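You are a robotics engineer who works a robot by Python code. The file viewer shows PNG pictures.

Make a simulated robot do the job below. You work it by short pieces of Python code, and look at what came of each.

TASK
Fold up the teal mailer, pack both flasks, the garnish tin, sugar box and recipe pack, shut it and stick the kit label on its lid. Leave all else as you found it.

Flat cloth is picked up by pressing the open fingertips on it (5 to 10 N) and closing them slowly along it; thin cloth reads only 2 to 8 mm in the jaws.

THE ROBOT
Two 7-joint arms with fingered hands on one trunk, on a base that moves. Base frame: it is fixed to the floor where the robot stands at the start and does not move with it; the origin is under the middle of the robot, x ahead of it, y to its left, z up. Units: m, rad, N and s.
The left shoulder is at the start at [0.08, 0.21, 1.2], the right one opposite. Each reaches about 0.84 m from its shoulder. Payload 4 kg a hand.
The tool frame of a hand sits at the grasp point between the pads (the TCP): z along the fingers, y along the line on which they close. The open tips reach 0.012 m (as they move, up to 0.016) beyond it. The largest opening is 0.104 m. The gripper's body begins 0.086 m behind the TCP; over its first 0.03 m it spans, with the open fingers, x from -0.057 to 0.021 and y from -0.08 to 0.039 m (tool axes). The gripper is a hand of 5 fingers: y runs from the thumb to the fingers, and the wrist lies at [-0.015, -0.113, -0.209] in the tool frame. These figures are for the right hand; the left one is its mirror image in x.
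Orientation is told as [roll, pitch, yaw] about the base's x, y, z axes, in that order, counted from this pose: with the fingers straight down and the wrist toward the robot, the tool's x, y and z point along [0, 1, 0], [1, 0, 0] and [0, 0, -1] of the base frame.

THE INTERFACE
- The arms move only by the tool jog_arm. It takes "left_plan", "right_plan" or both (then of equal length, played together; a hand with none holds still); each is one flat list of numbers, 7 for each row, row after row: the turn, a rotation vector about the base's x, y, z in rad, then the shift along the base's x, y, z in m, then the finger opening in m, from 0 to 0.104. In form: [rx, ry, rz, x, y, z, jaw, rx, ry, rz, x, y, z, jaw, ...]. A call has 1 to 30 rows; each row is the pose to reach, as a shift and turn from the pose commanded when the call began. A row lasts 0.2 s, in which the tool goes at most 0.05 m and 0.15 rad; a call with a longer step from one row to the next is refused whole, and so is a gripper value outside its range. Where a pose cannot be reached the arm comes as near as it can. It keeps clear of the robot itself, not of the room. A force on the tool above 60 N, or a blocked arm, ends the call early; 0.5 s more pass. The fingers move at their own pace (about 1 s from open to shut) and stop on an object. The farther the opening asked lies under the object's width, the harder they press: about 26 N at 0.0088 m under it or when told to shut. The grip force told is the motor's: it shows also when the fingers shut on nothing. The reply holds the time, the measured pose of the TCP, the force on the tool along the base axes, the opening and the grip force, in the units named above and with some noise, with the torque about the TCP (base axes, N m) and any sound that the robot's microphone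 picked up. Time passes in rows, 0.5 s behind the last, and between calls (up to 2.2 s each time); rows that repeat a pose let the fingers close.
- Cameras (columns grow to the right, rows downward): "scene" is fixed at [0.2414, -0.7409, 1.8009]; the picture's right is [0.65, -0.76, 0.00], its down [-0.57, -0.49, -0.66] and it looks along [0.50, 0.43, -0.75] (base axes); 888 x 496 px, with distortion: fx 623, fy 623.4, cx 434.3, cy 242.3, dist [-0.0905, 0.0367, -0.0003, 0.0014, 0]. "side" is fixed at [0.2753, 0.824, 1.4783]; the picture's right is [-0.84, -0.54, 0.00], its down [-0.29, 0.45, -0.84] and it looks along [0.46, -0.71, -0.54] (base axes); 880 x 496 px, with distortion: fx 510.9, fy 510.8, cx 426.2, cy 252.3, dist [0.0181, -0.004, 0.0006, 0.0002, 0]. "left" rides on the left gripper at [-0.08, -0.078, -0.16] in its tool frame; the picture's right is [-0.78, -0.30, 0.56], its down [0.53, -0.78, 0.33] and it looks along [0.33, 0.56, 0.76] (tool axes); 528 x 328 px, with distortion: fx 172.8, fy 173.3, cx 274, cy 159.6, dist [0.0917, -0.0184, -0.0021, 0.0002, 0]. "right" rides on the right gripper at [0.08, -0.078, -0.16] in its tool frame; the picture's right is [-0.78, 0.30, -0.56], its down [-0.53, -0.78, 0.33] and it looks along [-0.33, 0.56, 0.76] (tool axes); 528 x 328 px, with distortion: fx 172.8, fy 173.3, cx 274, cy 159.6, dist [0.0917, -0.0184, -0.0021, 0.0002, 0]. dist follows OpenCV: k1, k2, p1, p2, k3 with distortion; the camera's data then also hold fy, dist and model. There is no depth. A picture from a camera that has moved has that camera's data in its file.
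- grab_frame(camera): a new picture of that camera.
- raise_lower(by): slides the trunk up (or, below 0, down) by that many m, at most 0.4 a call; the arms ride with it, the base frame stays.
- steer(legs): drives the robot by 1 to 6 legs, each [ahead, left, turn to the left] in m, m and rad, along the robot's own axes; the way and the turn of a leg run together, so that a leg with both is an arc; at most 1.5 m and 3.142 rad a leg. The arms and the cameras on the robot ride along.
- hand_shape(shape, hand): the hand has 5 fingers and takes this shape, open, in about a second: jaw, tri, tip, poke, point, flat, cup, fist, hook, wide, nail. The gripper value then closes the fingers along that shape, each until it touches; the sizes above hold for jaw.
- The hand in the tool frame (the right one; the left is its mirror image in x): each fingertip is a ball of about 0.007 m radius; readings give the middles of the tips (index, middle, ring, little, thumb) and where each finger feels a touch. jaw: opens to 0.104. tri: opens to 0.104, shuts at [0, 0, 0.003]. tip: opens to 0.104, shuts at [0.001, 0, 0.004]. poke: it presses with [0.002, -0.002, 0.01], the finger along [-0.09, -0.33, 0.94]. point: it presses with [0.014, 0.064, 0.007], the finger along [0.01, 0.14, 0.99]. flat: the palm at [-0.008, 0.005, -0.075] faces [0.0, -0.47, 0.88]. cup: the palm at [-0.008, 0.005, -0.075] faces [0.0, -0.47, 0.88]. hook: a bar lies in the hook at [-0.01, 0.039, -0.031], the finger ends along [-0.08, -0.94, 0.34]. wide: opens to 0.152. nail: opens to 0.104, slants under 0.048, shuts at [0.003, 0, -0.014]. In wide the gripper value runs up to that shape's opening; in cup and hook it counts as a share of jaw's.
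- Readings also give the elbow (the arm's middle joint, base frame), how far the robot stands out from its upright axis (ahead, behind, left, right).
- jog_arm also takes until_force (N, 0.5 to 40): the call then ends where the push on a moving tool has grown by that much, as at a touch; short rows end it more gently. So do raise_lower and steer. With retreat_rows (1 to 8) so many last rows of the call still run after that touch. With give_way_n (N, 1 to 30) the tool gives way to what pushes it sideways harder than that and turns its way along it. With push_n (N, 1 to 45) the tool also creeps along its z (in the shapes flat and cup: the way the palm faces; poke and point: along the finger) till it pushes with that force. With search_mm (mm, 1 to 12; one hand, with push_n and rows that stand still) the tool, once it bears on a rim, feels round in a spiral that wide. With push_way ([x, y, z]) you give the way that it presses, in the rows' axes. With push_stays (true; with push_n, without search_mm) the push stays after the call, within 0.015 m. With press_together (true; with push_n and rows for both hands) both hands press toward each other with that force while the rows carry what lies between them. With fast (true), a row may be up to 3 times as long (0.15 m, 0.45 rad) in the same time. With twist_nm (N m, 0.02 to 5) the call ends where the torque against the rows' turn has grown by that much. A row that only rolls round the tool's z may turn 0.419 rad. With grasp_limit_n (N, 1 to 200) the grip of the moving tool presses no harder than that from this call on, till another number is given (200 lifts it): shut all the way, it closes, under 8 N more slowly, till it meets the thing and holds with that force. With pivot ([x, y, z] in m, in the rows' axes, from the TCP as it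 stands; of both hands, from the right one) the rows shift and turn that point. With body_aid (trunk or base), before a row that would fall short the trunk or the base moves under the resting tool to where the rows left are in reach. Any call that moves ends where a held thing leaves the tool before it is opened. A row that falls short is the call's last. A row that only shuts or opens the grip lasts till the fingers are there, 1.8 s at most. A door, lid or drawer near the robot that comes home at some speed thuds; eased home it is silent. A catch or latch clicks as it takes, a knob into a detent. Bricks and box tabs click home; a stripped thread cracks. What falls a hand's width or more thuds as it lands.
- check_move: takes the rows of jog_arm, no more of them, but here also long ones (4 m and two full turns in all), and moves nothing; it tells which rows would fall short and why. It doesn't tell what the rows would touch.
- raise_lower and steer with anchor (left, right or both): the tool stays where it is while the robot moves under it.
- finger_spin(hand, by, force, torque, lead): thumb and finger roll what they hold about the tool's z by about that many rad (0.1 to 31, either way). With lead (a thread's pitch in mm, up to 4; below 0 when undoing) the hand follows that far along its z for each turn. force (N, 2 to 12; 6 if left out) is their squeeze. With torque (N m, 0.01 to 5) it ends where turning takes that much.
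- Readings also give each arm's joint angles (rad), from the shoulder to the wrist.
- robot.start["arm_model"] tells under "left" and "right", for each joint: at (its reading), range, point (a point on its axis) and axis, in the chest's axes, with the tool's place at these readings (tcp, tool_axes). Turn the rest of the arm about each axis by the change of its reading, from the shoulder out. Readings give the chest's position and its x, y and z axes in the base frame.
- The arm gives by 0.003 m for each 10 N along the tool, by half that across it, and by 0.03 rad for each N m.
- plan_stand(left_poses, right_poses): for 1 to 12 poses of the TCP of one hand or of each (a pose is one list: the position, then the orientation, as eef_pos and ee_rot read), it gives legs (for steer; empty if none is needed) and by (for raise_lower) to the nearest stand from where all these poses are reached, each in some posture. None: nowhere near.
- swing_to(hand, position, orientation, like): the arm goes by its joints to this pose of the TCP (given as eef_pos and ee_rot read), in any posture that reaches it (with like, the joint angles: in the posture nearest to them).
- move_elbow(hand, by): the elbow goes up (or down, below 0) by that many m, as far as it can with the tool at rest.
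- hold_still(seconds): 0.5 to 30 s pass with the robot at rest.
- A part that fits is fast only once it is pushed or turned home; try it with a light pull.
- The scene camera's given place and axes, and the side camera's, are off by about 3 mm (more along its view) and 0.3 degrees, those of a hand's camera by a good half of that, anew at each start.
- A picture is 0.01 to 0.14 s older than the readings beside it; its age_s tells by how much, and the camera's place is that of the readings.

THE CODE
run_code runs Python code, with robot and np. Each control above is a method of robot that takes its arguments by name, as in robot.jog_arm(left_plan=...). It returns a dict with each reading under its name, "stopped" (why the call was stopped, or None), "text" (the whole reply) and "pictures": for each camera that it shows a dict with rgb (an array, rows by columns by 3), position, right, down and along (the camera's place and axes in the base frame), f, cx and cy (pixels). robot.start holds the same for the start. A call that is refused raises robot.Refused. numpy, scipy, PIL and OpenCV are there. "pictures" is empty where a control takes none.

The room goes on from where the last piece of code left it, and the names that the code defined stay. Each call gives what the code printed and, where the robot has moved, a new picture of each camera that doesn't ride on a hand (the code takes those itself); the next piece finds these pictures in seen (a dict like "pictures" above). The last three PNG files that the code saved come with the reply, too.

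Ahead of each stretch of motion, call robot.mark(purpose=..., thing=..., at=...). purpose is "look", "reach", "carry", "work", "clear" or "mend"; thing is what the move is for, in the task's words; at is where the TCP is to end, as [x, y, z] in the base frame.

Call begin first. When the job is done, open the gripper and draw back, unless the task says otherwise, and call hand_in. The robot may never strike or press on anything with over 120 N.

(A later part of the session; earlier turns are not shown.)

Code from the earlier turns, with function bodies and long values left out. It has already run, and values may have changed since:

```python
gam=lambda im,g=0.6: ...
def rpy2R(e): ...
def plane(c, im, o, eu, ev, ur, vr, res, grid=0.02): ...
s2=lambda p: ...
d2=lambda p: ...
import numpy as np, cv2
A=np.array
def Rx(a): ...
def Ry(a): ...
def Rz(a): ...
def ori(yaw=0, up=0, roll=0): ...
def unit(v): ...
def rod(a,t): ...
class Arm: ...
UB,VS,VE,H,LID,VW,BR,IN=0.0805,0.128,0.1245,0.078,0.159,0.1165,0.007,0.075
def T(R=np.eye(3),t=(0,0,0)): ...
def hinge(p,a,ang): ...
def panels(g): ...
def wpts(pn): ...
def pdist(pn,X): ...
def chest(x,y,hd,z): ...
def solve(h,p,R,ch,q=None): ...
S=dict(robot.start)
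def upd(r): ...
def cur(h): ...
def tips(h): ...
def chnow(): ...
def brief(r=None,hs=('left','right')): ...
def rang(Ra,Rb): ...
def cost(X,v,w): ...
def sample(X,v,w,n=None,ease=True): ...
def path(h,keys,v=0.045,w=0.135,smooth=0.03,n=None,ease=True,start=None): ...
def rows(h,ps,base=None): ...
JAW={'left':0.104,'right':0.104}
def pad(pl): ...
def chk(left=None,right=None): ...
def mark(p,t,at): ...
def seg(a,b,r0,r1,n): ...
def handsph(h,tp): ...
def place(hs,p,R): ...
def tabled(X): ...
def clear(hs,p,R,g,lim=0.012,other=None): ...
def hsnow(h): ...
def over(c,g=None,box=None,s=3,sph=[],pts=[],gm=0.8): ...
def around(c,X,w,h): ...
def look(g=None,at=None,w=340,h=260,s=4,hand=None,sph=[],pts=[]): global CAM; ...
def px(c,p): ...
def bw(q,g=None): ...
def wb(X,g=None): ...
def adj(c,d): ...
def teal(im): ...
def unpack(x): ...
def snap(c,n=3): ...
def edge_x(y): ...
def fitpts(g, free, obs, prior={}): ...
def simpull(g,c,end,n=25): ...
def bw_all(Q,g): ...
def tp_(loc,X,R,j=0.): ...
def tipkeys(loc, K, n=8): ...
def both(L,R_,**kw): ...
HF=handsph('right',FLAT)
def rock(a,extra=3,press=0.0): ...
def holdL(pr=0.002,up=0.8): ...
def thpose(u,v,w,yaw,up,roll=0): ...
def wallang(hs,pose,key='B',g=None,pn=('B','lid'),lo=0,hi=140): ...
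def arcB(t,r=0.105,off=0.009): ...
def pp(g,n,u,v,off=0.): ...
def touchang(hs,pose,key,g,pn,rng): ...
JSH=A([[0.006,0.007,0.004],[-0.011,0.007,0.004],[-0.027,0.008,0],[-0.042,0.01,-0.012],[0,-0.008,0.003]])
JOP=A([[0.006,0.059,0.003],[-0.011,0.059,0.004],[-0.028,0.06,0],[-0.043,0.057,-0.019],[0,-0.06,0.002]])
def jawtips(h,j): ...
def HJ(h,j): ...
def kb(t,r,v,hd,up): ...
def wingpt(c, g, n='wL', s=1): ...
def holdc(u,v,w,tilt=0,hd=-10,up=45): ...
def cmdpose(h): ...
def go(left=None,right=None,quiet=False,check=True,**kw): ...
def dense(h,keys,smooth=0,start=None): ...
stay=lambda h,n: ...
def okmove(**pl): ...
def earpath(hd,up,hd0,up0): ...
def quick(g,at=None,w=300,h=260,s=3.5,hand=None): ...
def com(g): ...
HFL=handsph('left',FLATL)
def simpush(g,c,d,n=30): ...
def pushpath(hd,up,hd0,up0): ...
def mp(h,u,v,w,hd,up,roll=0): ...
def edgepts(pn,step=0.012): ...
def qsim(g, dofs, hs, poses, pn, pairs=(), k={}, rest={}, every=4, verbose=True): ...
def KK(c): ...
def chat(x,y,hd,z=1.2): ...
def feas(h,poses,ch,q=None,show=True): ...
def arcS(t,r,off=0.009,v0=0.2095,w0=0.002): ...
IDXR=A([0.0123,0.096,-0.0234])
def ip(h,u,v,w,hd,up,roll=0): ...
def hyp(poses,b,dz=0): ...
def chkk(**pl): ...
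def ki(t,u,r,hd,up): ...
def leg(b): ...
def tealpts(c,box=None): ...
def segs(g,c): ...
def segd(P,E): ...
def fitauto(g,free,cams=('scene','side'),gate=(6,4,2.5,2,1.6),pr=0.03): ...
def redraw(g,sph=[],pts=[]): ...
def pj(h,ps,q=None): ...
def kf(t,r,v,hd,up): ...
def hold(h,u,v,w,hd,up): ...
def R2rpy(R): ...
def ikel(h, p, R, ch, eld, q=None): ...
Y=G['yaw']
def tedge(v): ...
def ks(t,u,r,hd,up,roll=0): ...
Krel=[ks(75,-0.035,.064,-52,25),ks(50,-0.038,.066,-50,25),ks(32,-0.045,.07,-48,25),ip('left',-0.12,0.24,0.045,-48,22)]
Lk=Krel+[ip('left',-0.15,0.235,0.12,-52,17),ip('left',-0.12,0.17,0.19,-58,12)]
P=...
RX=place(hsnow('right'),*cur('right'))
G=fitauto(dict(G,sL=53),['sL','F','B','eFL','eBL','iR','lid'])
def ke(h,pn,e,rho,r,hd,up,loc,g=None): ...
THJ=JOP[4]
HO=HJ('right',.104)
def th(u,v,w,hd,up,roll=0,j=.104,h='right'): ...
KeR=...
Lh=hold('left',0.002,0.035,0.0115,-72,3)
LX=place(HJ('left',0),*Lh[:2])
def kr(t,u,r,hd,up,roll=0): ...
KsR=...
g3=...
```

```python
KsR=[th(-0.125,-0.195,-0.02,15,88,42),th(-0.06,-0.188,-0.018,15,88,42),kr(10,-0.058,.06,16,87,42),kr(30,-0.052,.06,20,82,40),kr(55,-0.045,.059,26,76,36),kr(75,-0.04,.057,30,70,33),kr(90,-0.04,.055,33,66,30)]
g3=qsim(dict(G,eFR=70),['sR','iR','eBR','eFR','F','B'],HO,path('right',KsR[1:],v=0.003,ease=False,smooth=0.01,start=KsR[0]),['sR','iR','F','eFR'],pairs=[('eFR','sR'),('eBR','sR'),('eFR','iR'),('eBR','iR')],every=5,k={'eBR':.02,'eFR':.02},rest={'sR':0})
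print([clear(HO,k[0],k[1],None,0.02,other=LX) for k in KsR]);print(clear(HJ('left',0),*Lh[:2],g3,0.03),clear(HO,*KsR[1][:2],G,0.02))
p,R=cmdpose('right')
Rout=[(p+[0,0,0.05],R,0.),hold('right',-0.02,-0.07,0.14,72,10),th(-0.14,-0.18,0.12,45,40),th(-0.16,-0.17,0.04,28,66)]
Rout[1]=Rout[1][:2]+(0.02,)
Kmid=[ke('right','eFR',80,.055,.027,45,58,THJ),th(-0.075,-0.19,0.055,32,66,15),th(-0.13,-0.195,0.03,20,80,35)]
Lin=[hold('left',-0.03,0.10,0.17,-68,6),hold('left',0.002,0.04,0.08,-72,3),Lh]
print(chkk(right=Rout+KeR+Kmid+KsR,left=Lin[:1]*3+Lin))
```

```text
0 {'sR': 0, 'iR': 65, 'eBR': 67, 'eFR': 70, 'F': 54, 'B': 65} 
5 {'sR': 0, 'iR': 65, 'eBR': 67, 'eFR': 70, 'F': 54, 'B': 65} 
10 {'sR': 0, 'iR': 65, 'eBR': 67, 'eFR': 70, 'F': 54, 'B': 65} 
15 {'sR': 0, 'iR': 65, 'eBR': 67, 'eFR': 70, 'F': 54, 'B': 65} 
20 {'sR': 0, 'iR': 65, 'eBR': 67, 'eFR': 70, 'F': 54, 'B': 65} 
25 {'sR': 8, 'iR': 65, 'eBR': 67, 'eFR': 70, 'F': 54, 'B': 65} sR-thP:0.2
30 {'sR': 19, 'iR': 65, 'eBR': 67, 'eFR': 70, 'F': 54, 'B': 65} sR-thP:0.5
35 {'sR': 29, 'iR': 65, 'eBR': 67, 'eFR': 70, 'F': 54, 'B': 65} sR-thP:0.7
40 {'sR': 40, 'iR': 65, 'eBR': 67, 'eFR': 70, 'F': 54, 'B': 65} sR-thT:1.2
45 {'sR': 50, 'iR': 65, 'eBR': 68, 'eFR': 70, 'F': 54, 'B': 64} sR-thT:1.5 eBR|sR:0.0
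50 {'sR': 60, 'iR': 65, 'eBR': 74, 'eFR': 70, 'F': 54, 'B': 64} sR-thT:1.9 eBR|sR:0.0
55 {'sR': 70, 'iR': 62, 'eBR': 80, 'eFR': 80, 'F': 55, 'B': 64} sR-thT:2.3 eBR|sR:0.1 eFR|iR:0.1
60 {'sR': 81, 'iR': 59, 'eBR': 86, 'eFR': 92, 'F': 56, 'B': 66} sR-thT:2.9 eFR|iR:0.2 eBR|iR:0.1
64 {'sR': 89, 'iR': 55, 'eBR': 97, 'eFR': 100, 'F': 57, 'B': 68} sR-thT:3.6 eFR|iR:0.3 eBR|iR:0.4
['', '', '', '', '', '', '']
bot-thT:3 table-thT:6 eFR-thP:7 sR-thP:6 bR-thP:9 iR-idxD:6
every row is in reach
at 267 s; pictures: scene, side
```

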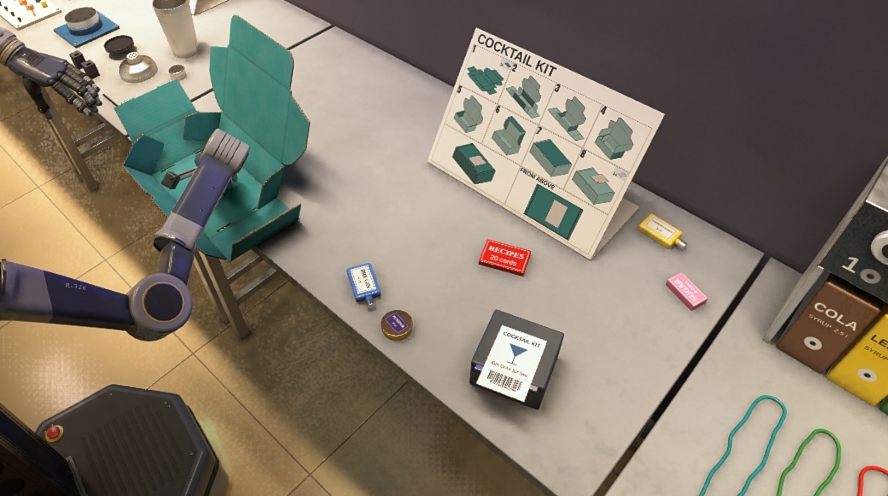

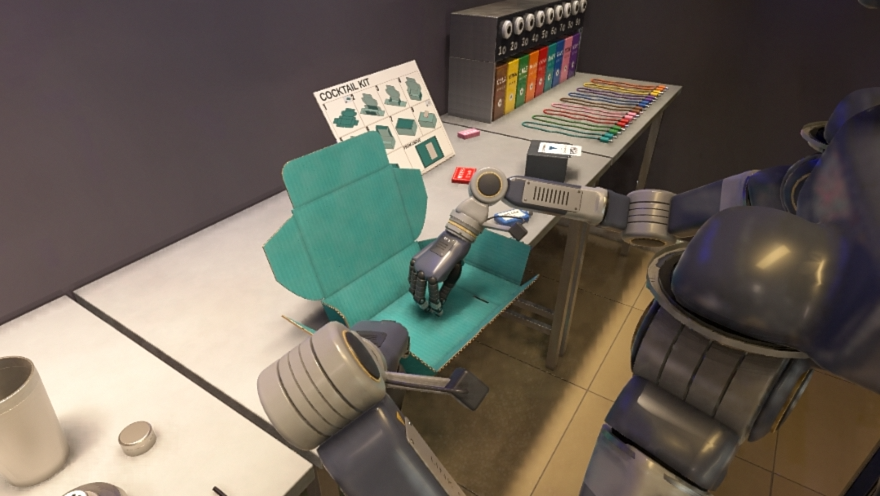

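```python
def scan(left=None,right=None,g=None,lim=0.008,skip=(),hl=None,hr=None):
    g=g or G;pl,n=pad({h:v for h,v in (('left',left),('right',right)) if v});bad=[]
    for i in range(n):
        H_={};X={}
        for h in ('left','right'):
            f={'left':hl,'right':hr}[h]
            if h in pl: k=pl[h][i];H_[h]=(f or HJ(h,k[2]),k[0],k[1])
            else: H_[h]=(hsnow(h),)+cur(h)
            X[h]=place(*H_[h])
        for h in pl:
            c=[t for t in clear(*H_[h],g,lim,other=X['left' if h=='right' else 'right']).split() if not t.startswith(tuple(skip))]
            if c: bad.append((i,h,' '.join(c)))
    for b in bad: print(b)
    return not bad
p,R=cmdpose('right')
r1=path('right',[(p+[0,0,0.035],R,0.)],v=0.02,start=(p,R,0.))[:-1]
r2=path('right',Rout[1:]+KeR[:1],smooth=0.03,start=(p+[0,0,0.03],R,0.));r_=r1+r2
l1=path('left',Lin[:2],n=len(r_)-4,smooth=0.03);l=l1[:-1]+path('left',[Lh],v=0.017,start=l1[-1])
print(len(l),len(r_))
if scan(l,r_,skip=('bot','table')):
    mark('reach','teal mailer',Lh[0])
    go(left=l,right=r_,quiet=True)
    go(left=stay('left',7),push_n=22,push_way=[0,0,-1],push_stays=True,check=False)
    print(wb(tips('left')).round(3),wb(tips('right')).round(3),S['right_fingertips'],S['left_joint angles'],S['right_joint angles'])
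    look(G)
```

```text
17 16
t 273.5 stopped: None
  left [0.658, 0.2729, 0.8949] [-0.001, -0.069, -1.356] F [-5.1, 1.0, 19.8] T [-0.16, 0.21, -0.06] op 0.0 g 25.4
  right [0.5275, 0.0893, 0.9485] [0.003, -1.203, 0.342] F [0.5, -0.4, 0.6] T [-0.01, -0.02, -0.03] op 0.0982 g 0.1
  > left_mean force: [-2.82, 1.06, 16.69]
  > left_still pressing with: 22
  > right_mean force: [0.22, 0.19, -0.18]
  > left joints allow a turn about the tool's z of: [5.585, -0.524]
[[-0.01   0.026  0.01 ]
 [ 0.005  0.035  0.01 ]
 [ 0.023  0.038  0.013]
 [ 0.036  0.043  0.025]
 [-0.005  0.033  0.012]] [[-0.098 -0.148  0.121]
 [-0.09  -0.163  0.121]
 [-0.085 -0.179  0.123]
 [-0.094 -0.2    0.125]
 [-0.134 -0.17   0.011]] [[0.0052, 0.0583, 0.0021], [-0.0117, 0.0588, 0.0023], [-0.0283, 0.0595, -0.0005], [-0.043, 0.0555, -0.0177], [0.0005, -0.0592, 0.0016]] [0.754, 0.897, -1.147, 1.459, -1.864, 1.265, 2.443] [1.335, -0.634, -0.637, 1.859, 1.548, -1.347, -1.881]
at 274 s; pictures: scene, side, a.png, b.png, c.png
```

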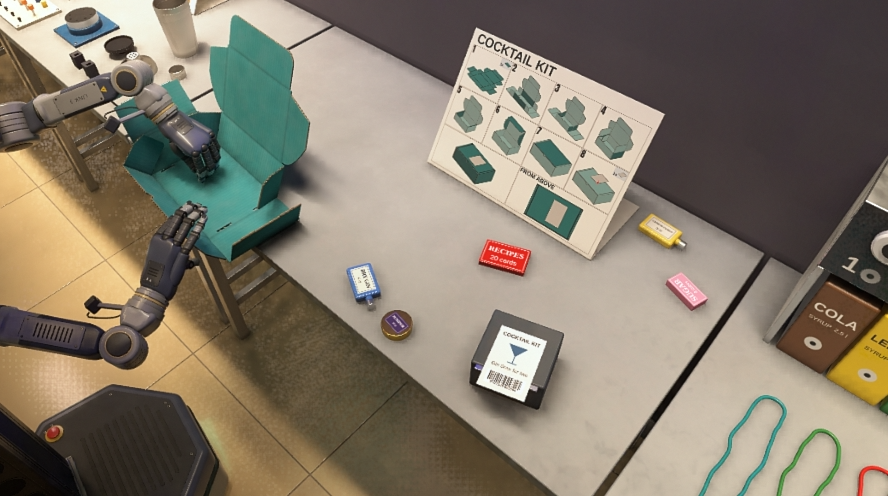

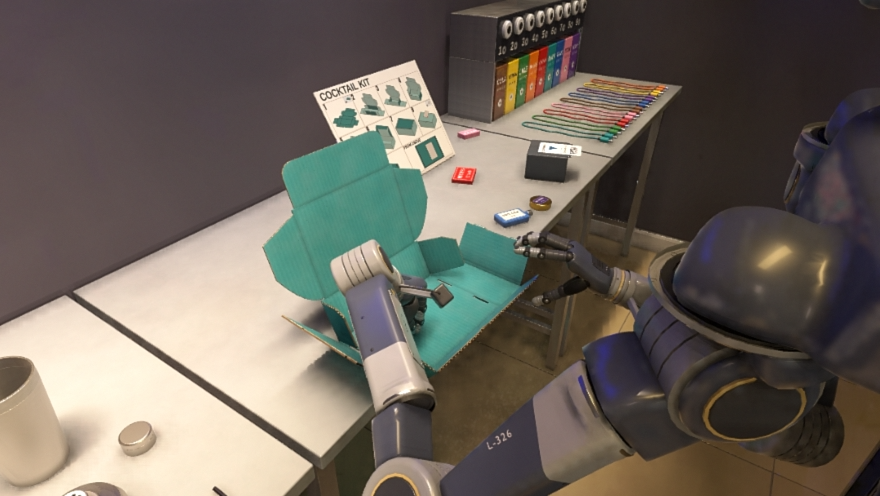

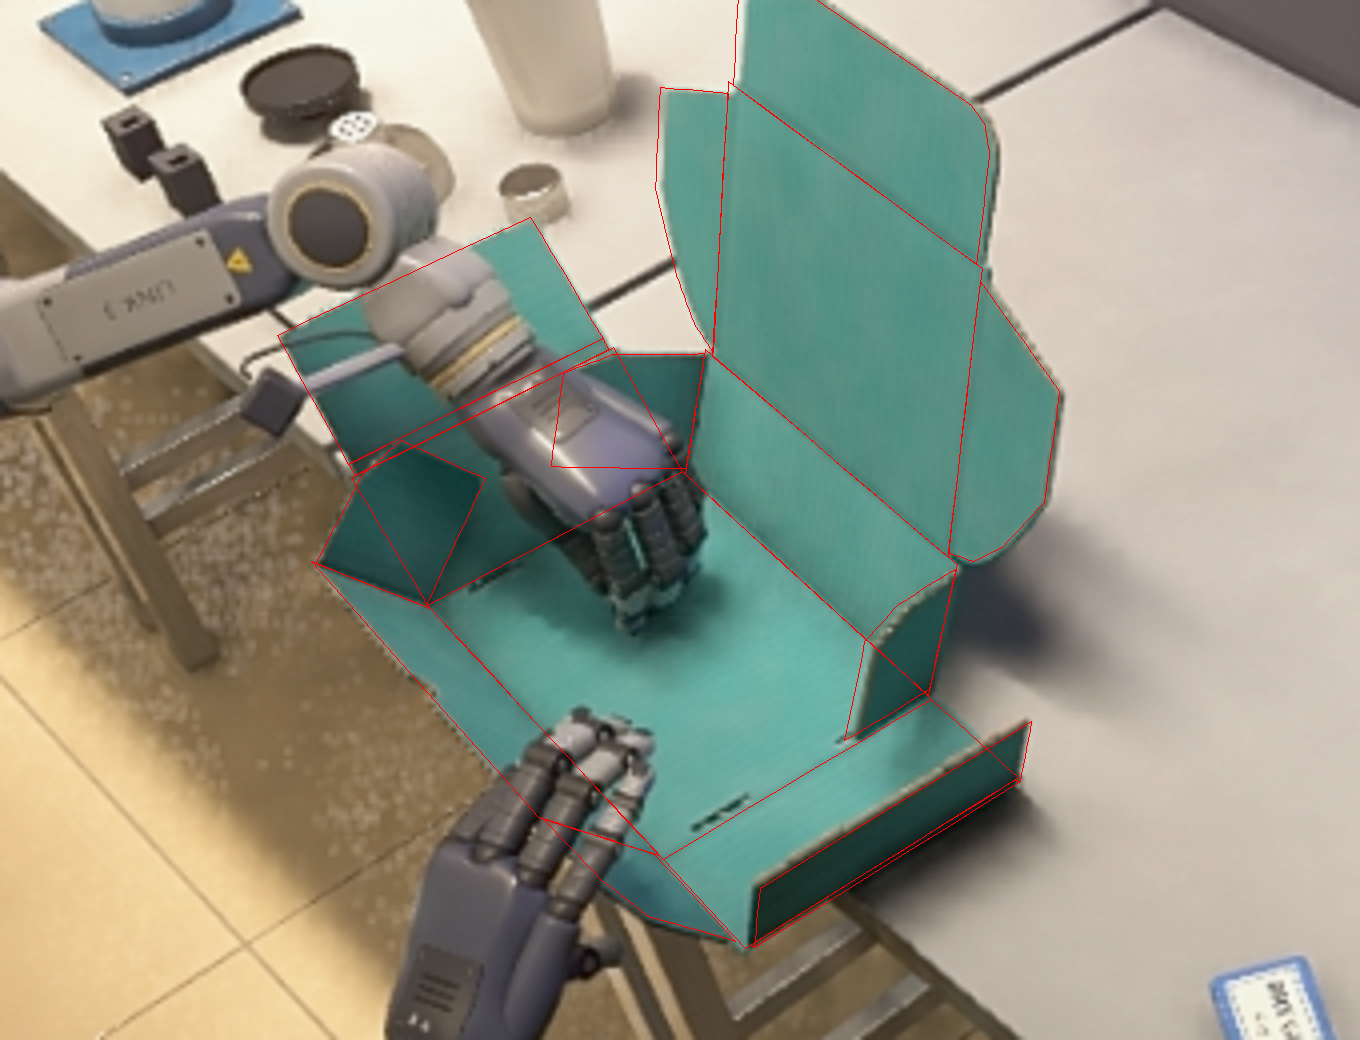

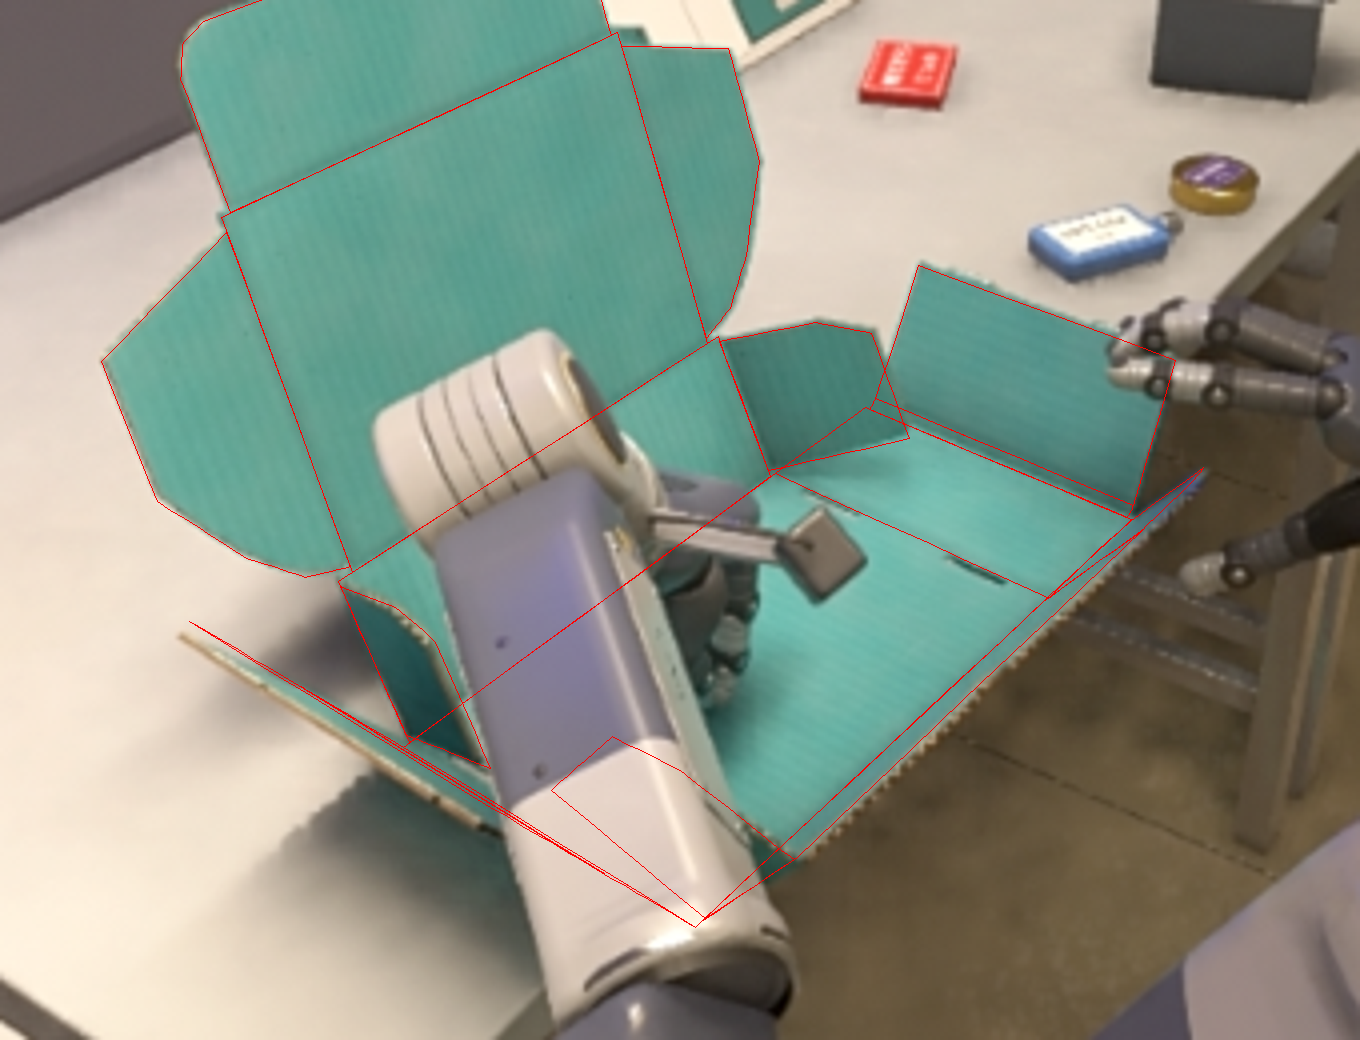

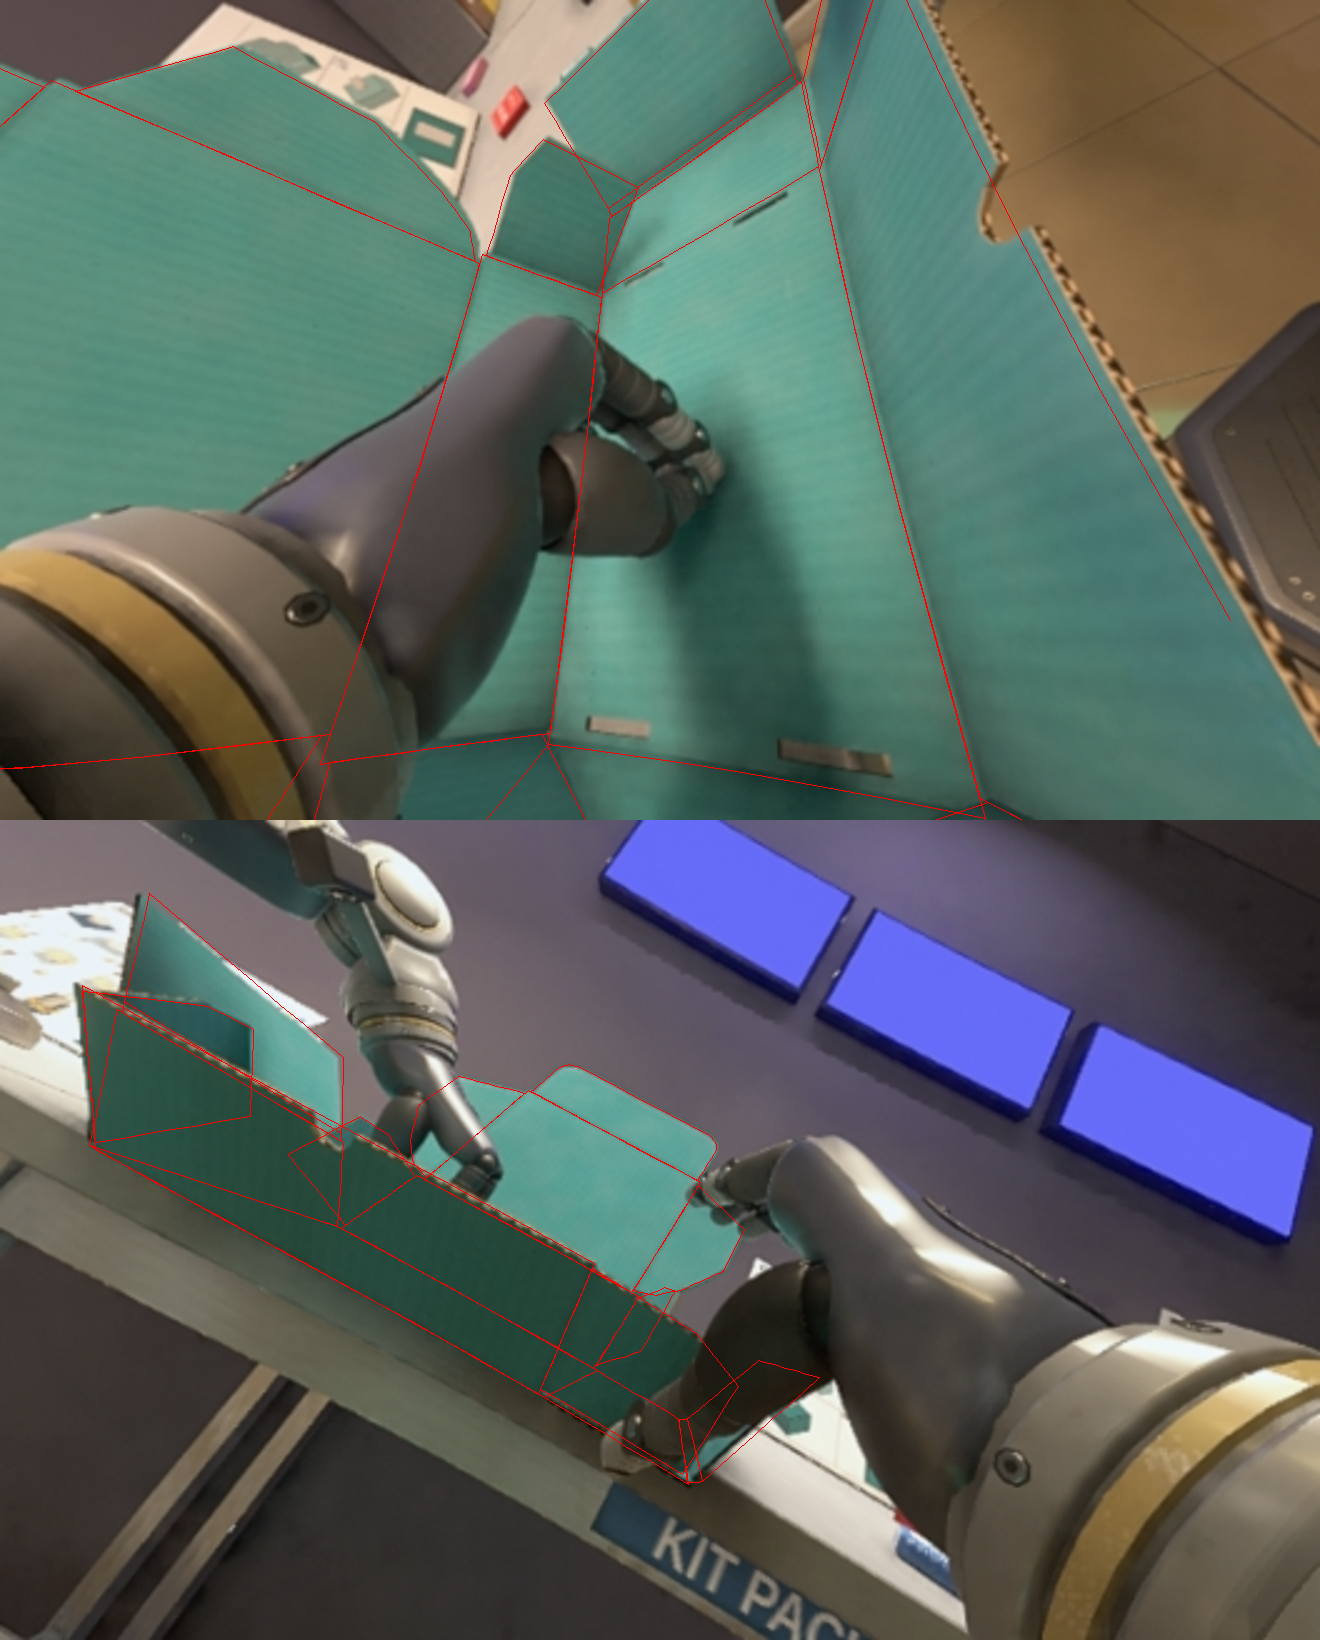

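```python
mark('work','teal mailer',KeR[-1][0])
P=path('right',KeR[1:],v=0.016,smooth=0.01)
go(right=P+[P[-1]]*8);print(S['right_joint angles'],S['right_elbow'])
look(dict(G,eFR=130,F=50))
```

```text
t 278.4 stopped: None
  left [0.6579, 0.2719, 0.8935] [0.001, -0.066, -1.357] F [-4.4, 2.4, 23.6] T [-0.15, 0.21, -0.05] op 0.0 g 26.0
  right [0.6148, 0.1795, 0.9781] [-0.006, -0.907, 0.913] F [-1.2, 0.1, 0.2] T [-0.06, -0.01, 0.02] op 0.0933 g 0.1
  > left_mean force: [-4.52, 2.67, 22.55]
  > left_still pressing with: 22
  > right_mean force: [0.0, -0.64, 0.17]
  > right_touch: [-, -, -, -, [0.0074, -0.0554, 0.0048]]
  > right joints allow a turn about the tool's z of: [0.349, -2.793]
[0.892, 0.536, -1.279, 1.641, 1.81, -0.691, -1.225] [0.2026, -0.0968, 0.9407]
at 281 s; pictures: scene, side, a.png, b.png, c.png
```

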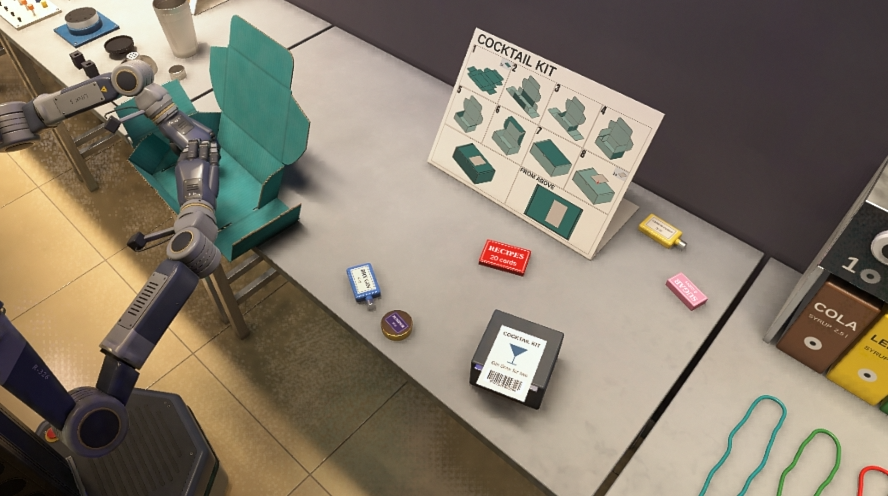

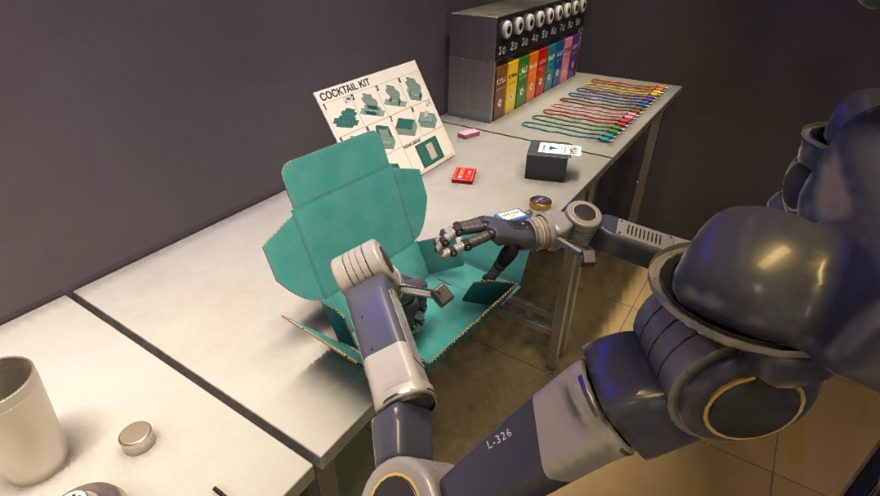

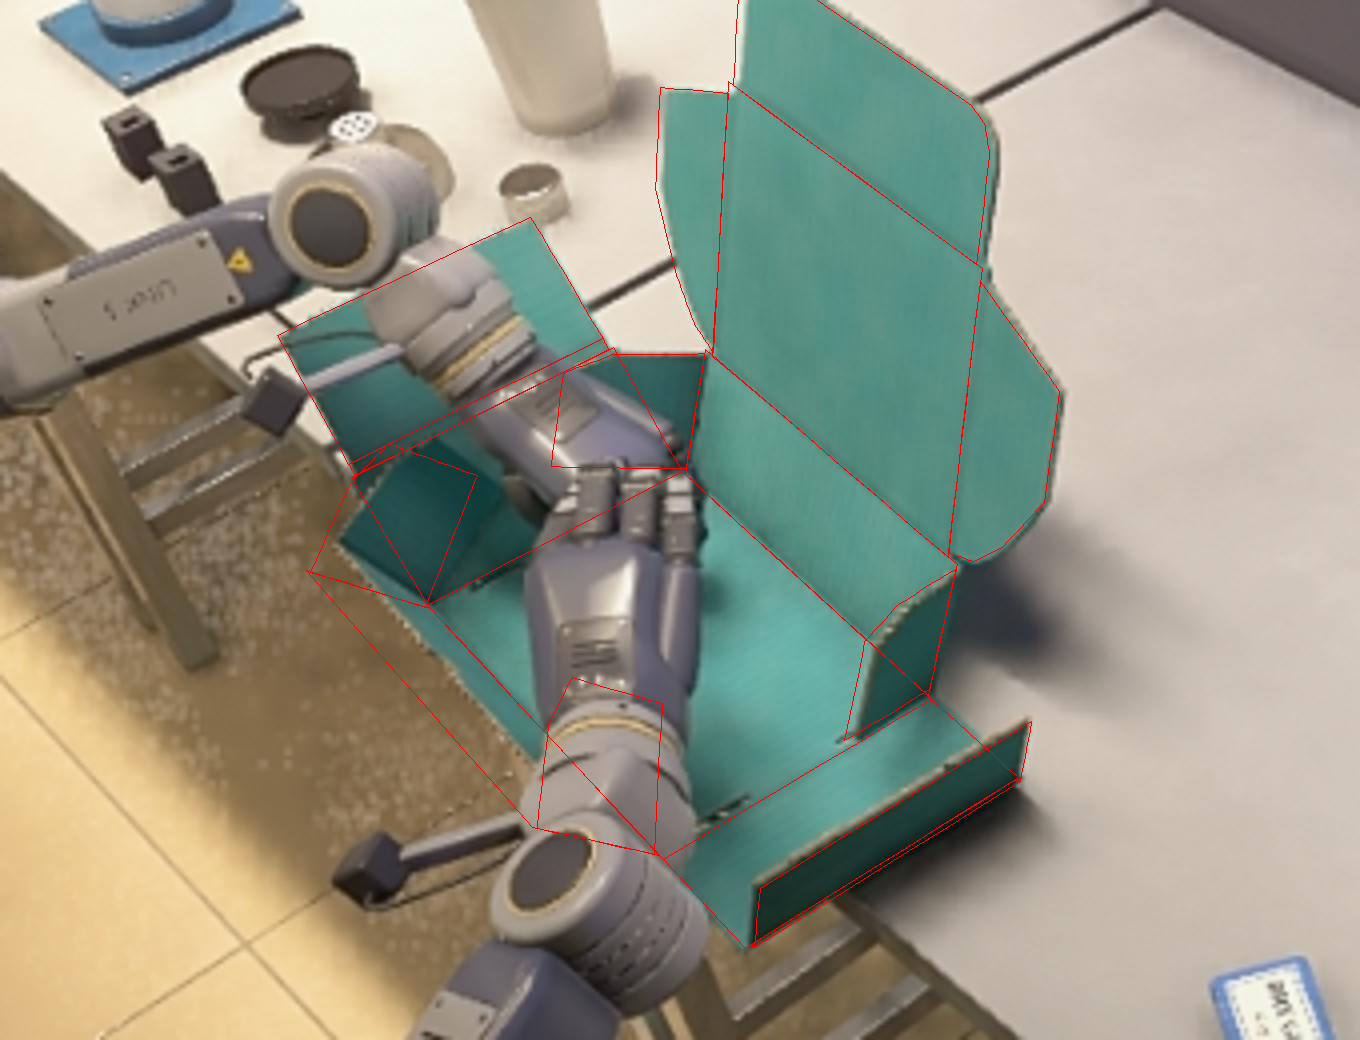

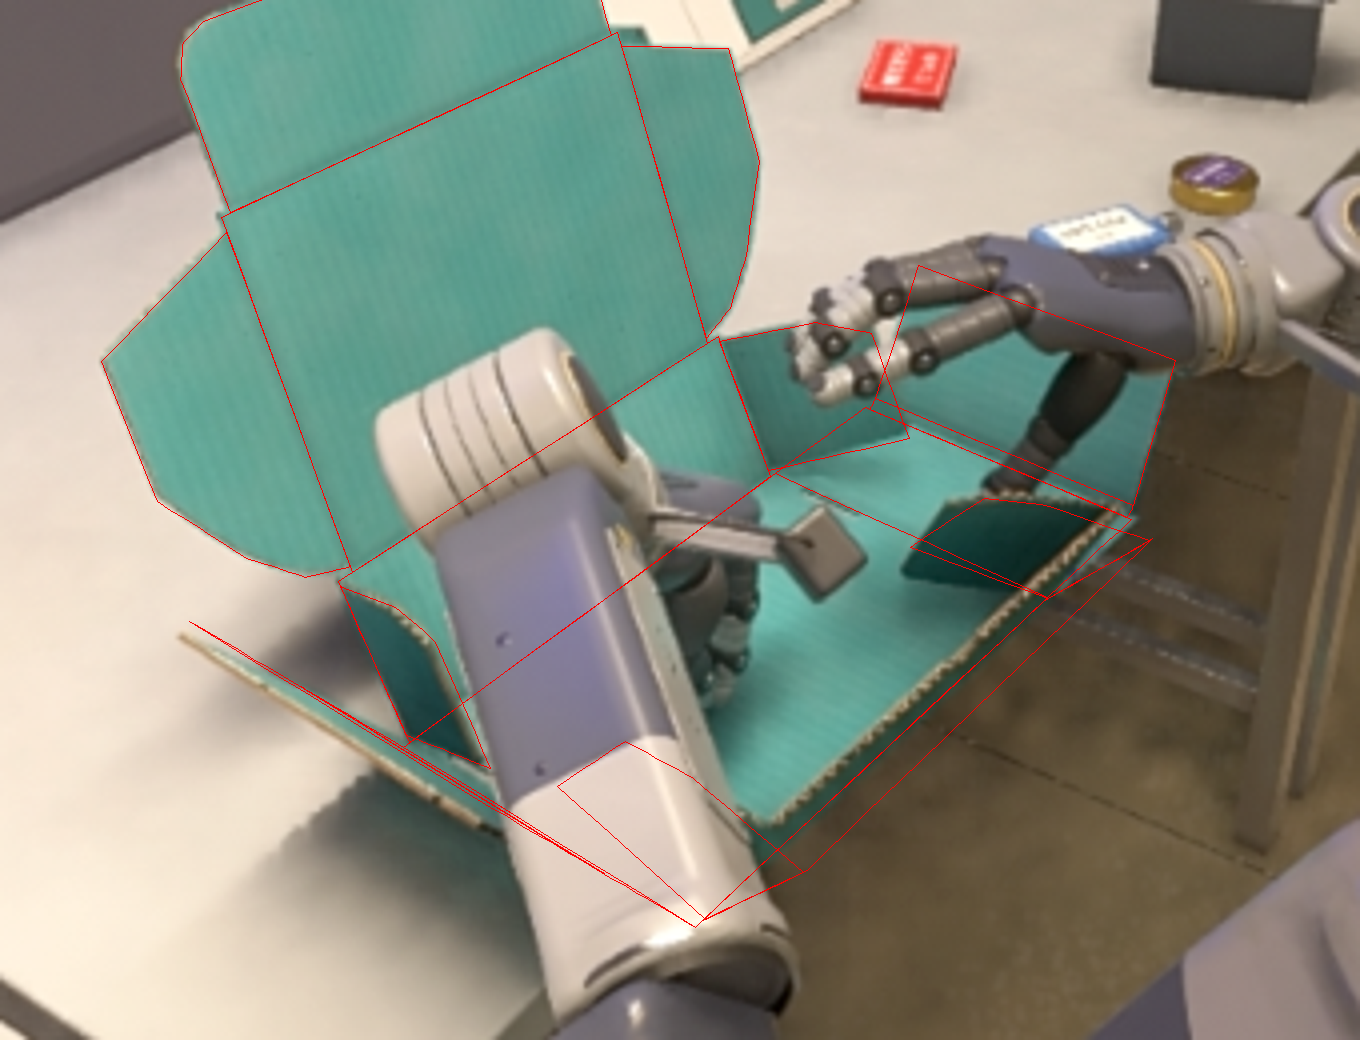

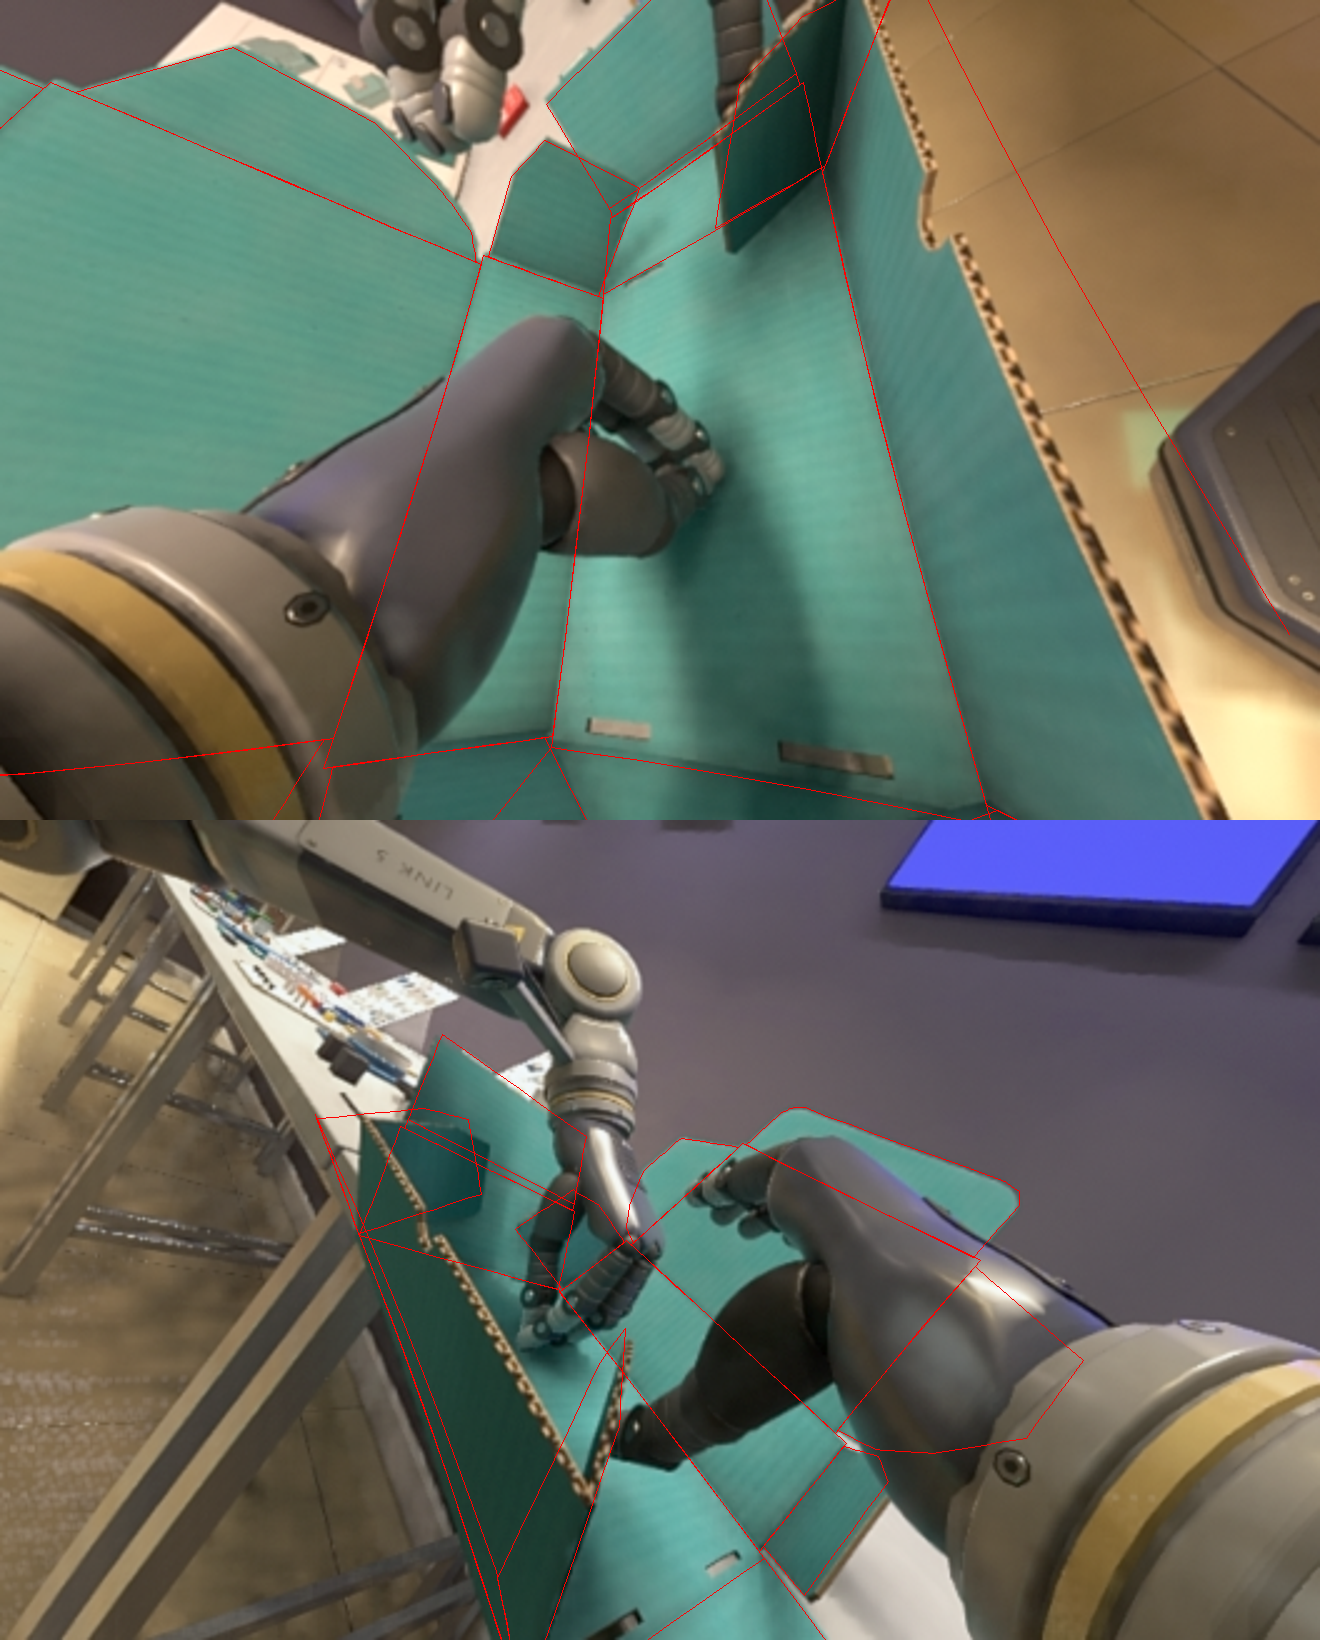

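```python
G.update(eFR=72,sL=53)
Kmid=[th(-0.052,-0.135,0.056,48,56),th(-0.075,-0.188,0.055,32,66,15),th(-0.135,-0.195,0.025,20,80,35)]
P=path('right',Kmid+KsR[:1],v=0.035,smooth=0.015)+path('right',KsR[1:2],v=0.025,start=KsR[0])
scan(right=P,skip=('eFR',),lim=0.005);print(okmove(right=P+path('right',KsR[2:],start=KsR[1])))
```

```text
(True, 'every row is in reach')
at 283 s; pictures: scene, side
```

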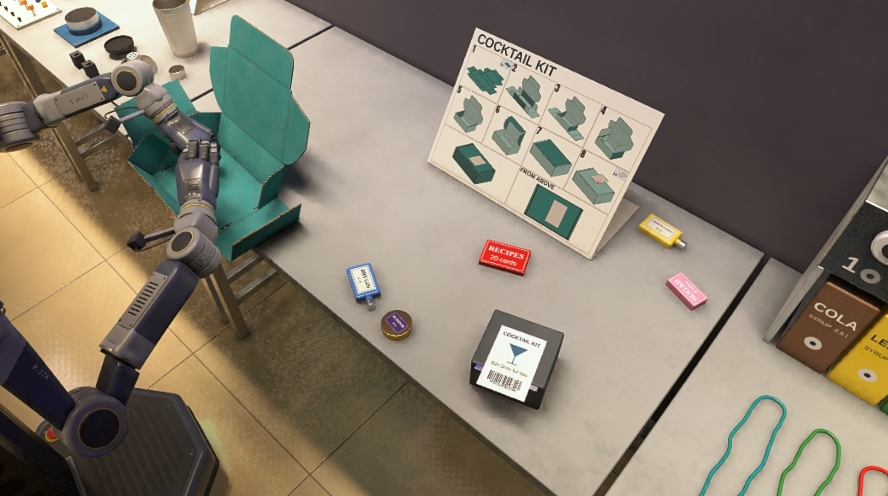

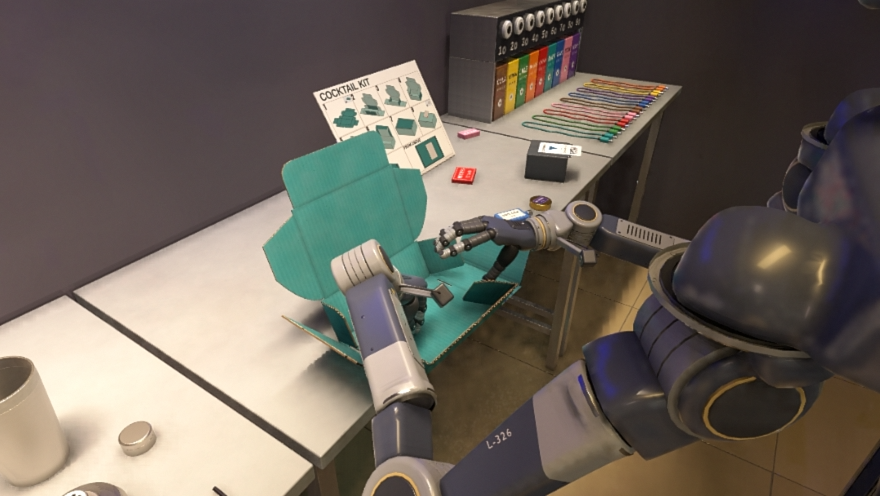

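```python
mark('reach','teal mailer',KsR[1][0])
r=go(right=P);print(wb(tips('right')).round(3),S['right_joint angles'],S['right_elbow'])
tt=wb(tips('right'))[4]
if not r['stopped'] and np.linalg.norm(tt-[-0.06,-0.188,-0.018])<0.007:
    mark('work','teal mailer',KsR[-1][0])
    P2=path('right',KsR[2:],v=0.014,smooth=0.01)
    go(right=P2+[P2[-1]]*3);print(wb(tips('right')).round(3))
look(dict(G,sR=89,iR=55,eBR=97,eFR=100,F=57,B=66))
```

```text
t 287.5 stopped: None
  left [0.658, 0.272, 0.8935] [-0.001, -0.07, -1.356] F [-3.6, 2.0, 21.8] T [-0.09, 0.19, -0.05] op 0.0 g 26.7
  right [0.5883, 0.0193, 0.9078] [1.537, -0.834, -1.358] F [-0.2, -0.3, -0.5] T [-0.01, 0.06, 0.01] op 0.0977 g 0.1
  > left_still pressing with: 22
  > right joints allow a turn about the tool's z of: [1.047, -1.92]
[[-0.036 -0.259  0.073]
 [-0.032 -0.271  0.062]
 [-0.031 -0.284  0.052]
 [-0.047 -0.298  0.04 ]
 [-0.059 -0.187 -0.018]] [1.614, -0.634, -0.846, 1.379, 2.091, -1.114, -1.845] [0.1868, 0.2319, 0.9687]
t 290.8 stopped: None
  left [0.6599, 0.2718, 0.8922] [0.002, -0.068, -1.356] F [-3.6, 1.7, 22.7] T [-0.13, 0.2, -0.05] op 0.0 g 26.0
  right [0.6381, 0.0905, 0.9829] [0.943, -0.917, -0.356] F [0.1, -4.1, -1.5] T [-0.24, -0.05, 0.12] op 0.0946 g 0.1
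  > left_mean force: [-3.03, 2.29, 22.63]
  > left_still pressing with: 22
  > right_mean force: [-0.44, -3.46, -0.3]
  > right_touch: [-, -, -, -, [0.0031, -0.0631, 0.0079]]
  > right joints allow a turn about the tool's z of: [1.571, 0.0]
[[ 0.027 -0.154  0.15 ]
 [ 0.036 -0.166  0.142]
 [ 0.042 -0.18   0.135]
 [ 0.035 -0.203  0.132]
 [-0.037 -0.14   0.057]]
at 294 s; pictures: scene, side, a.png, b.png, c.png
```

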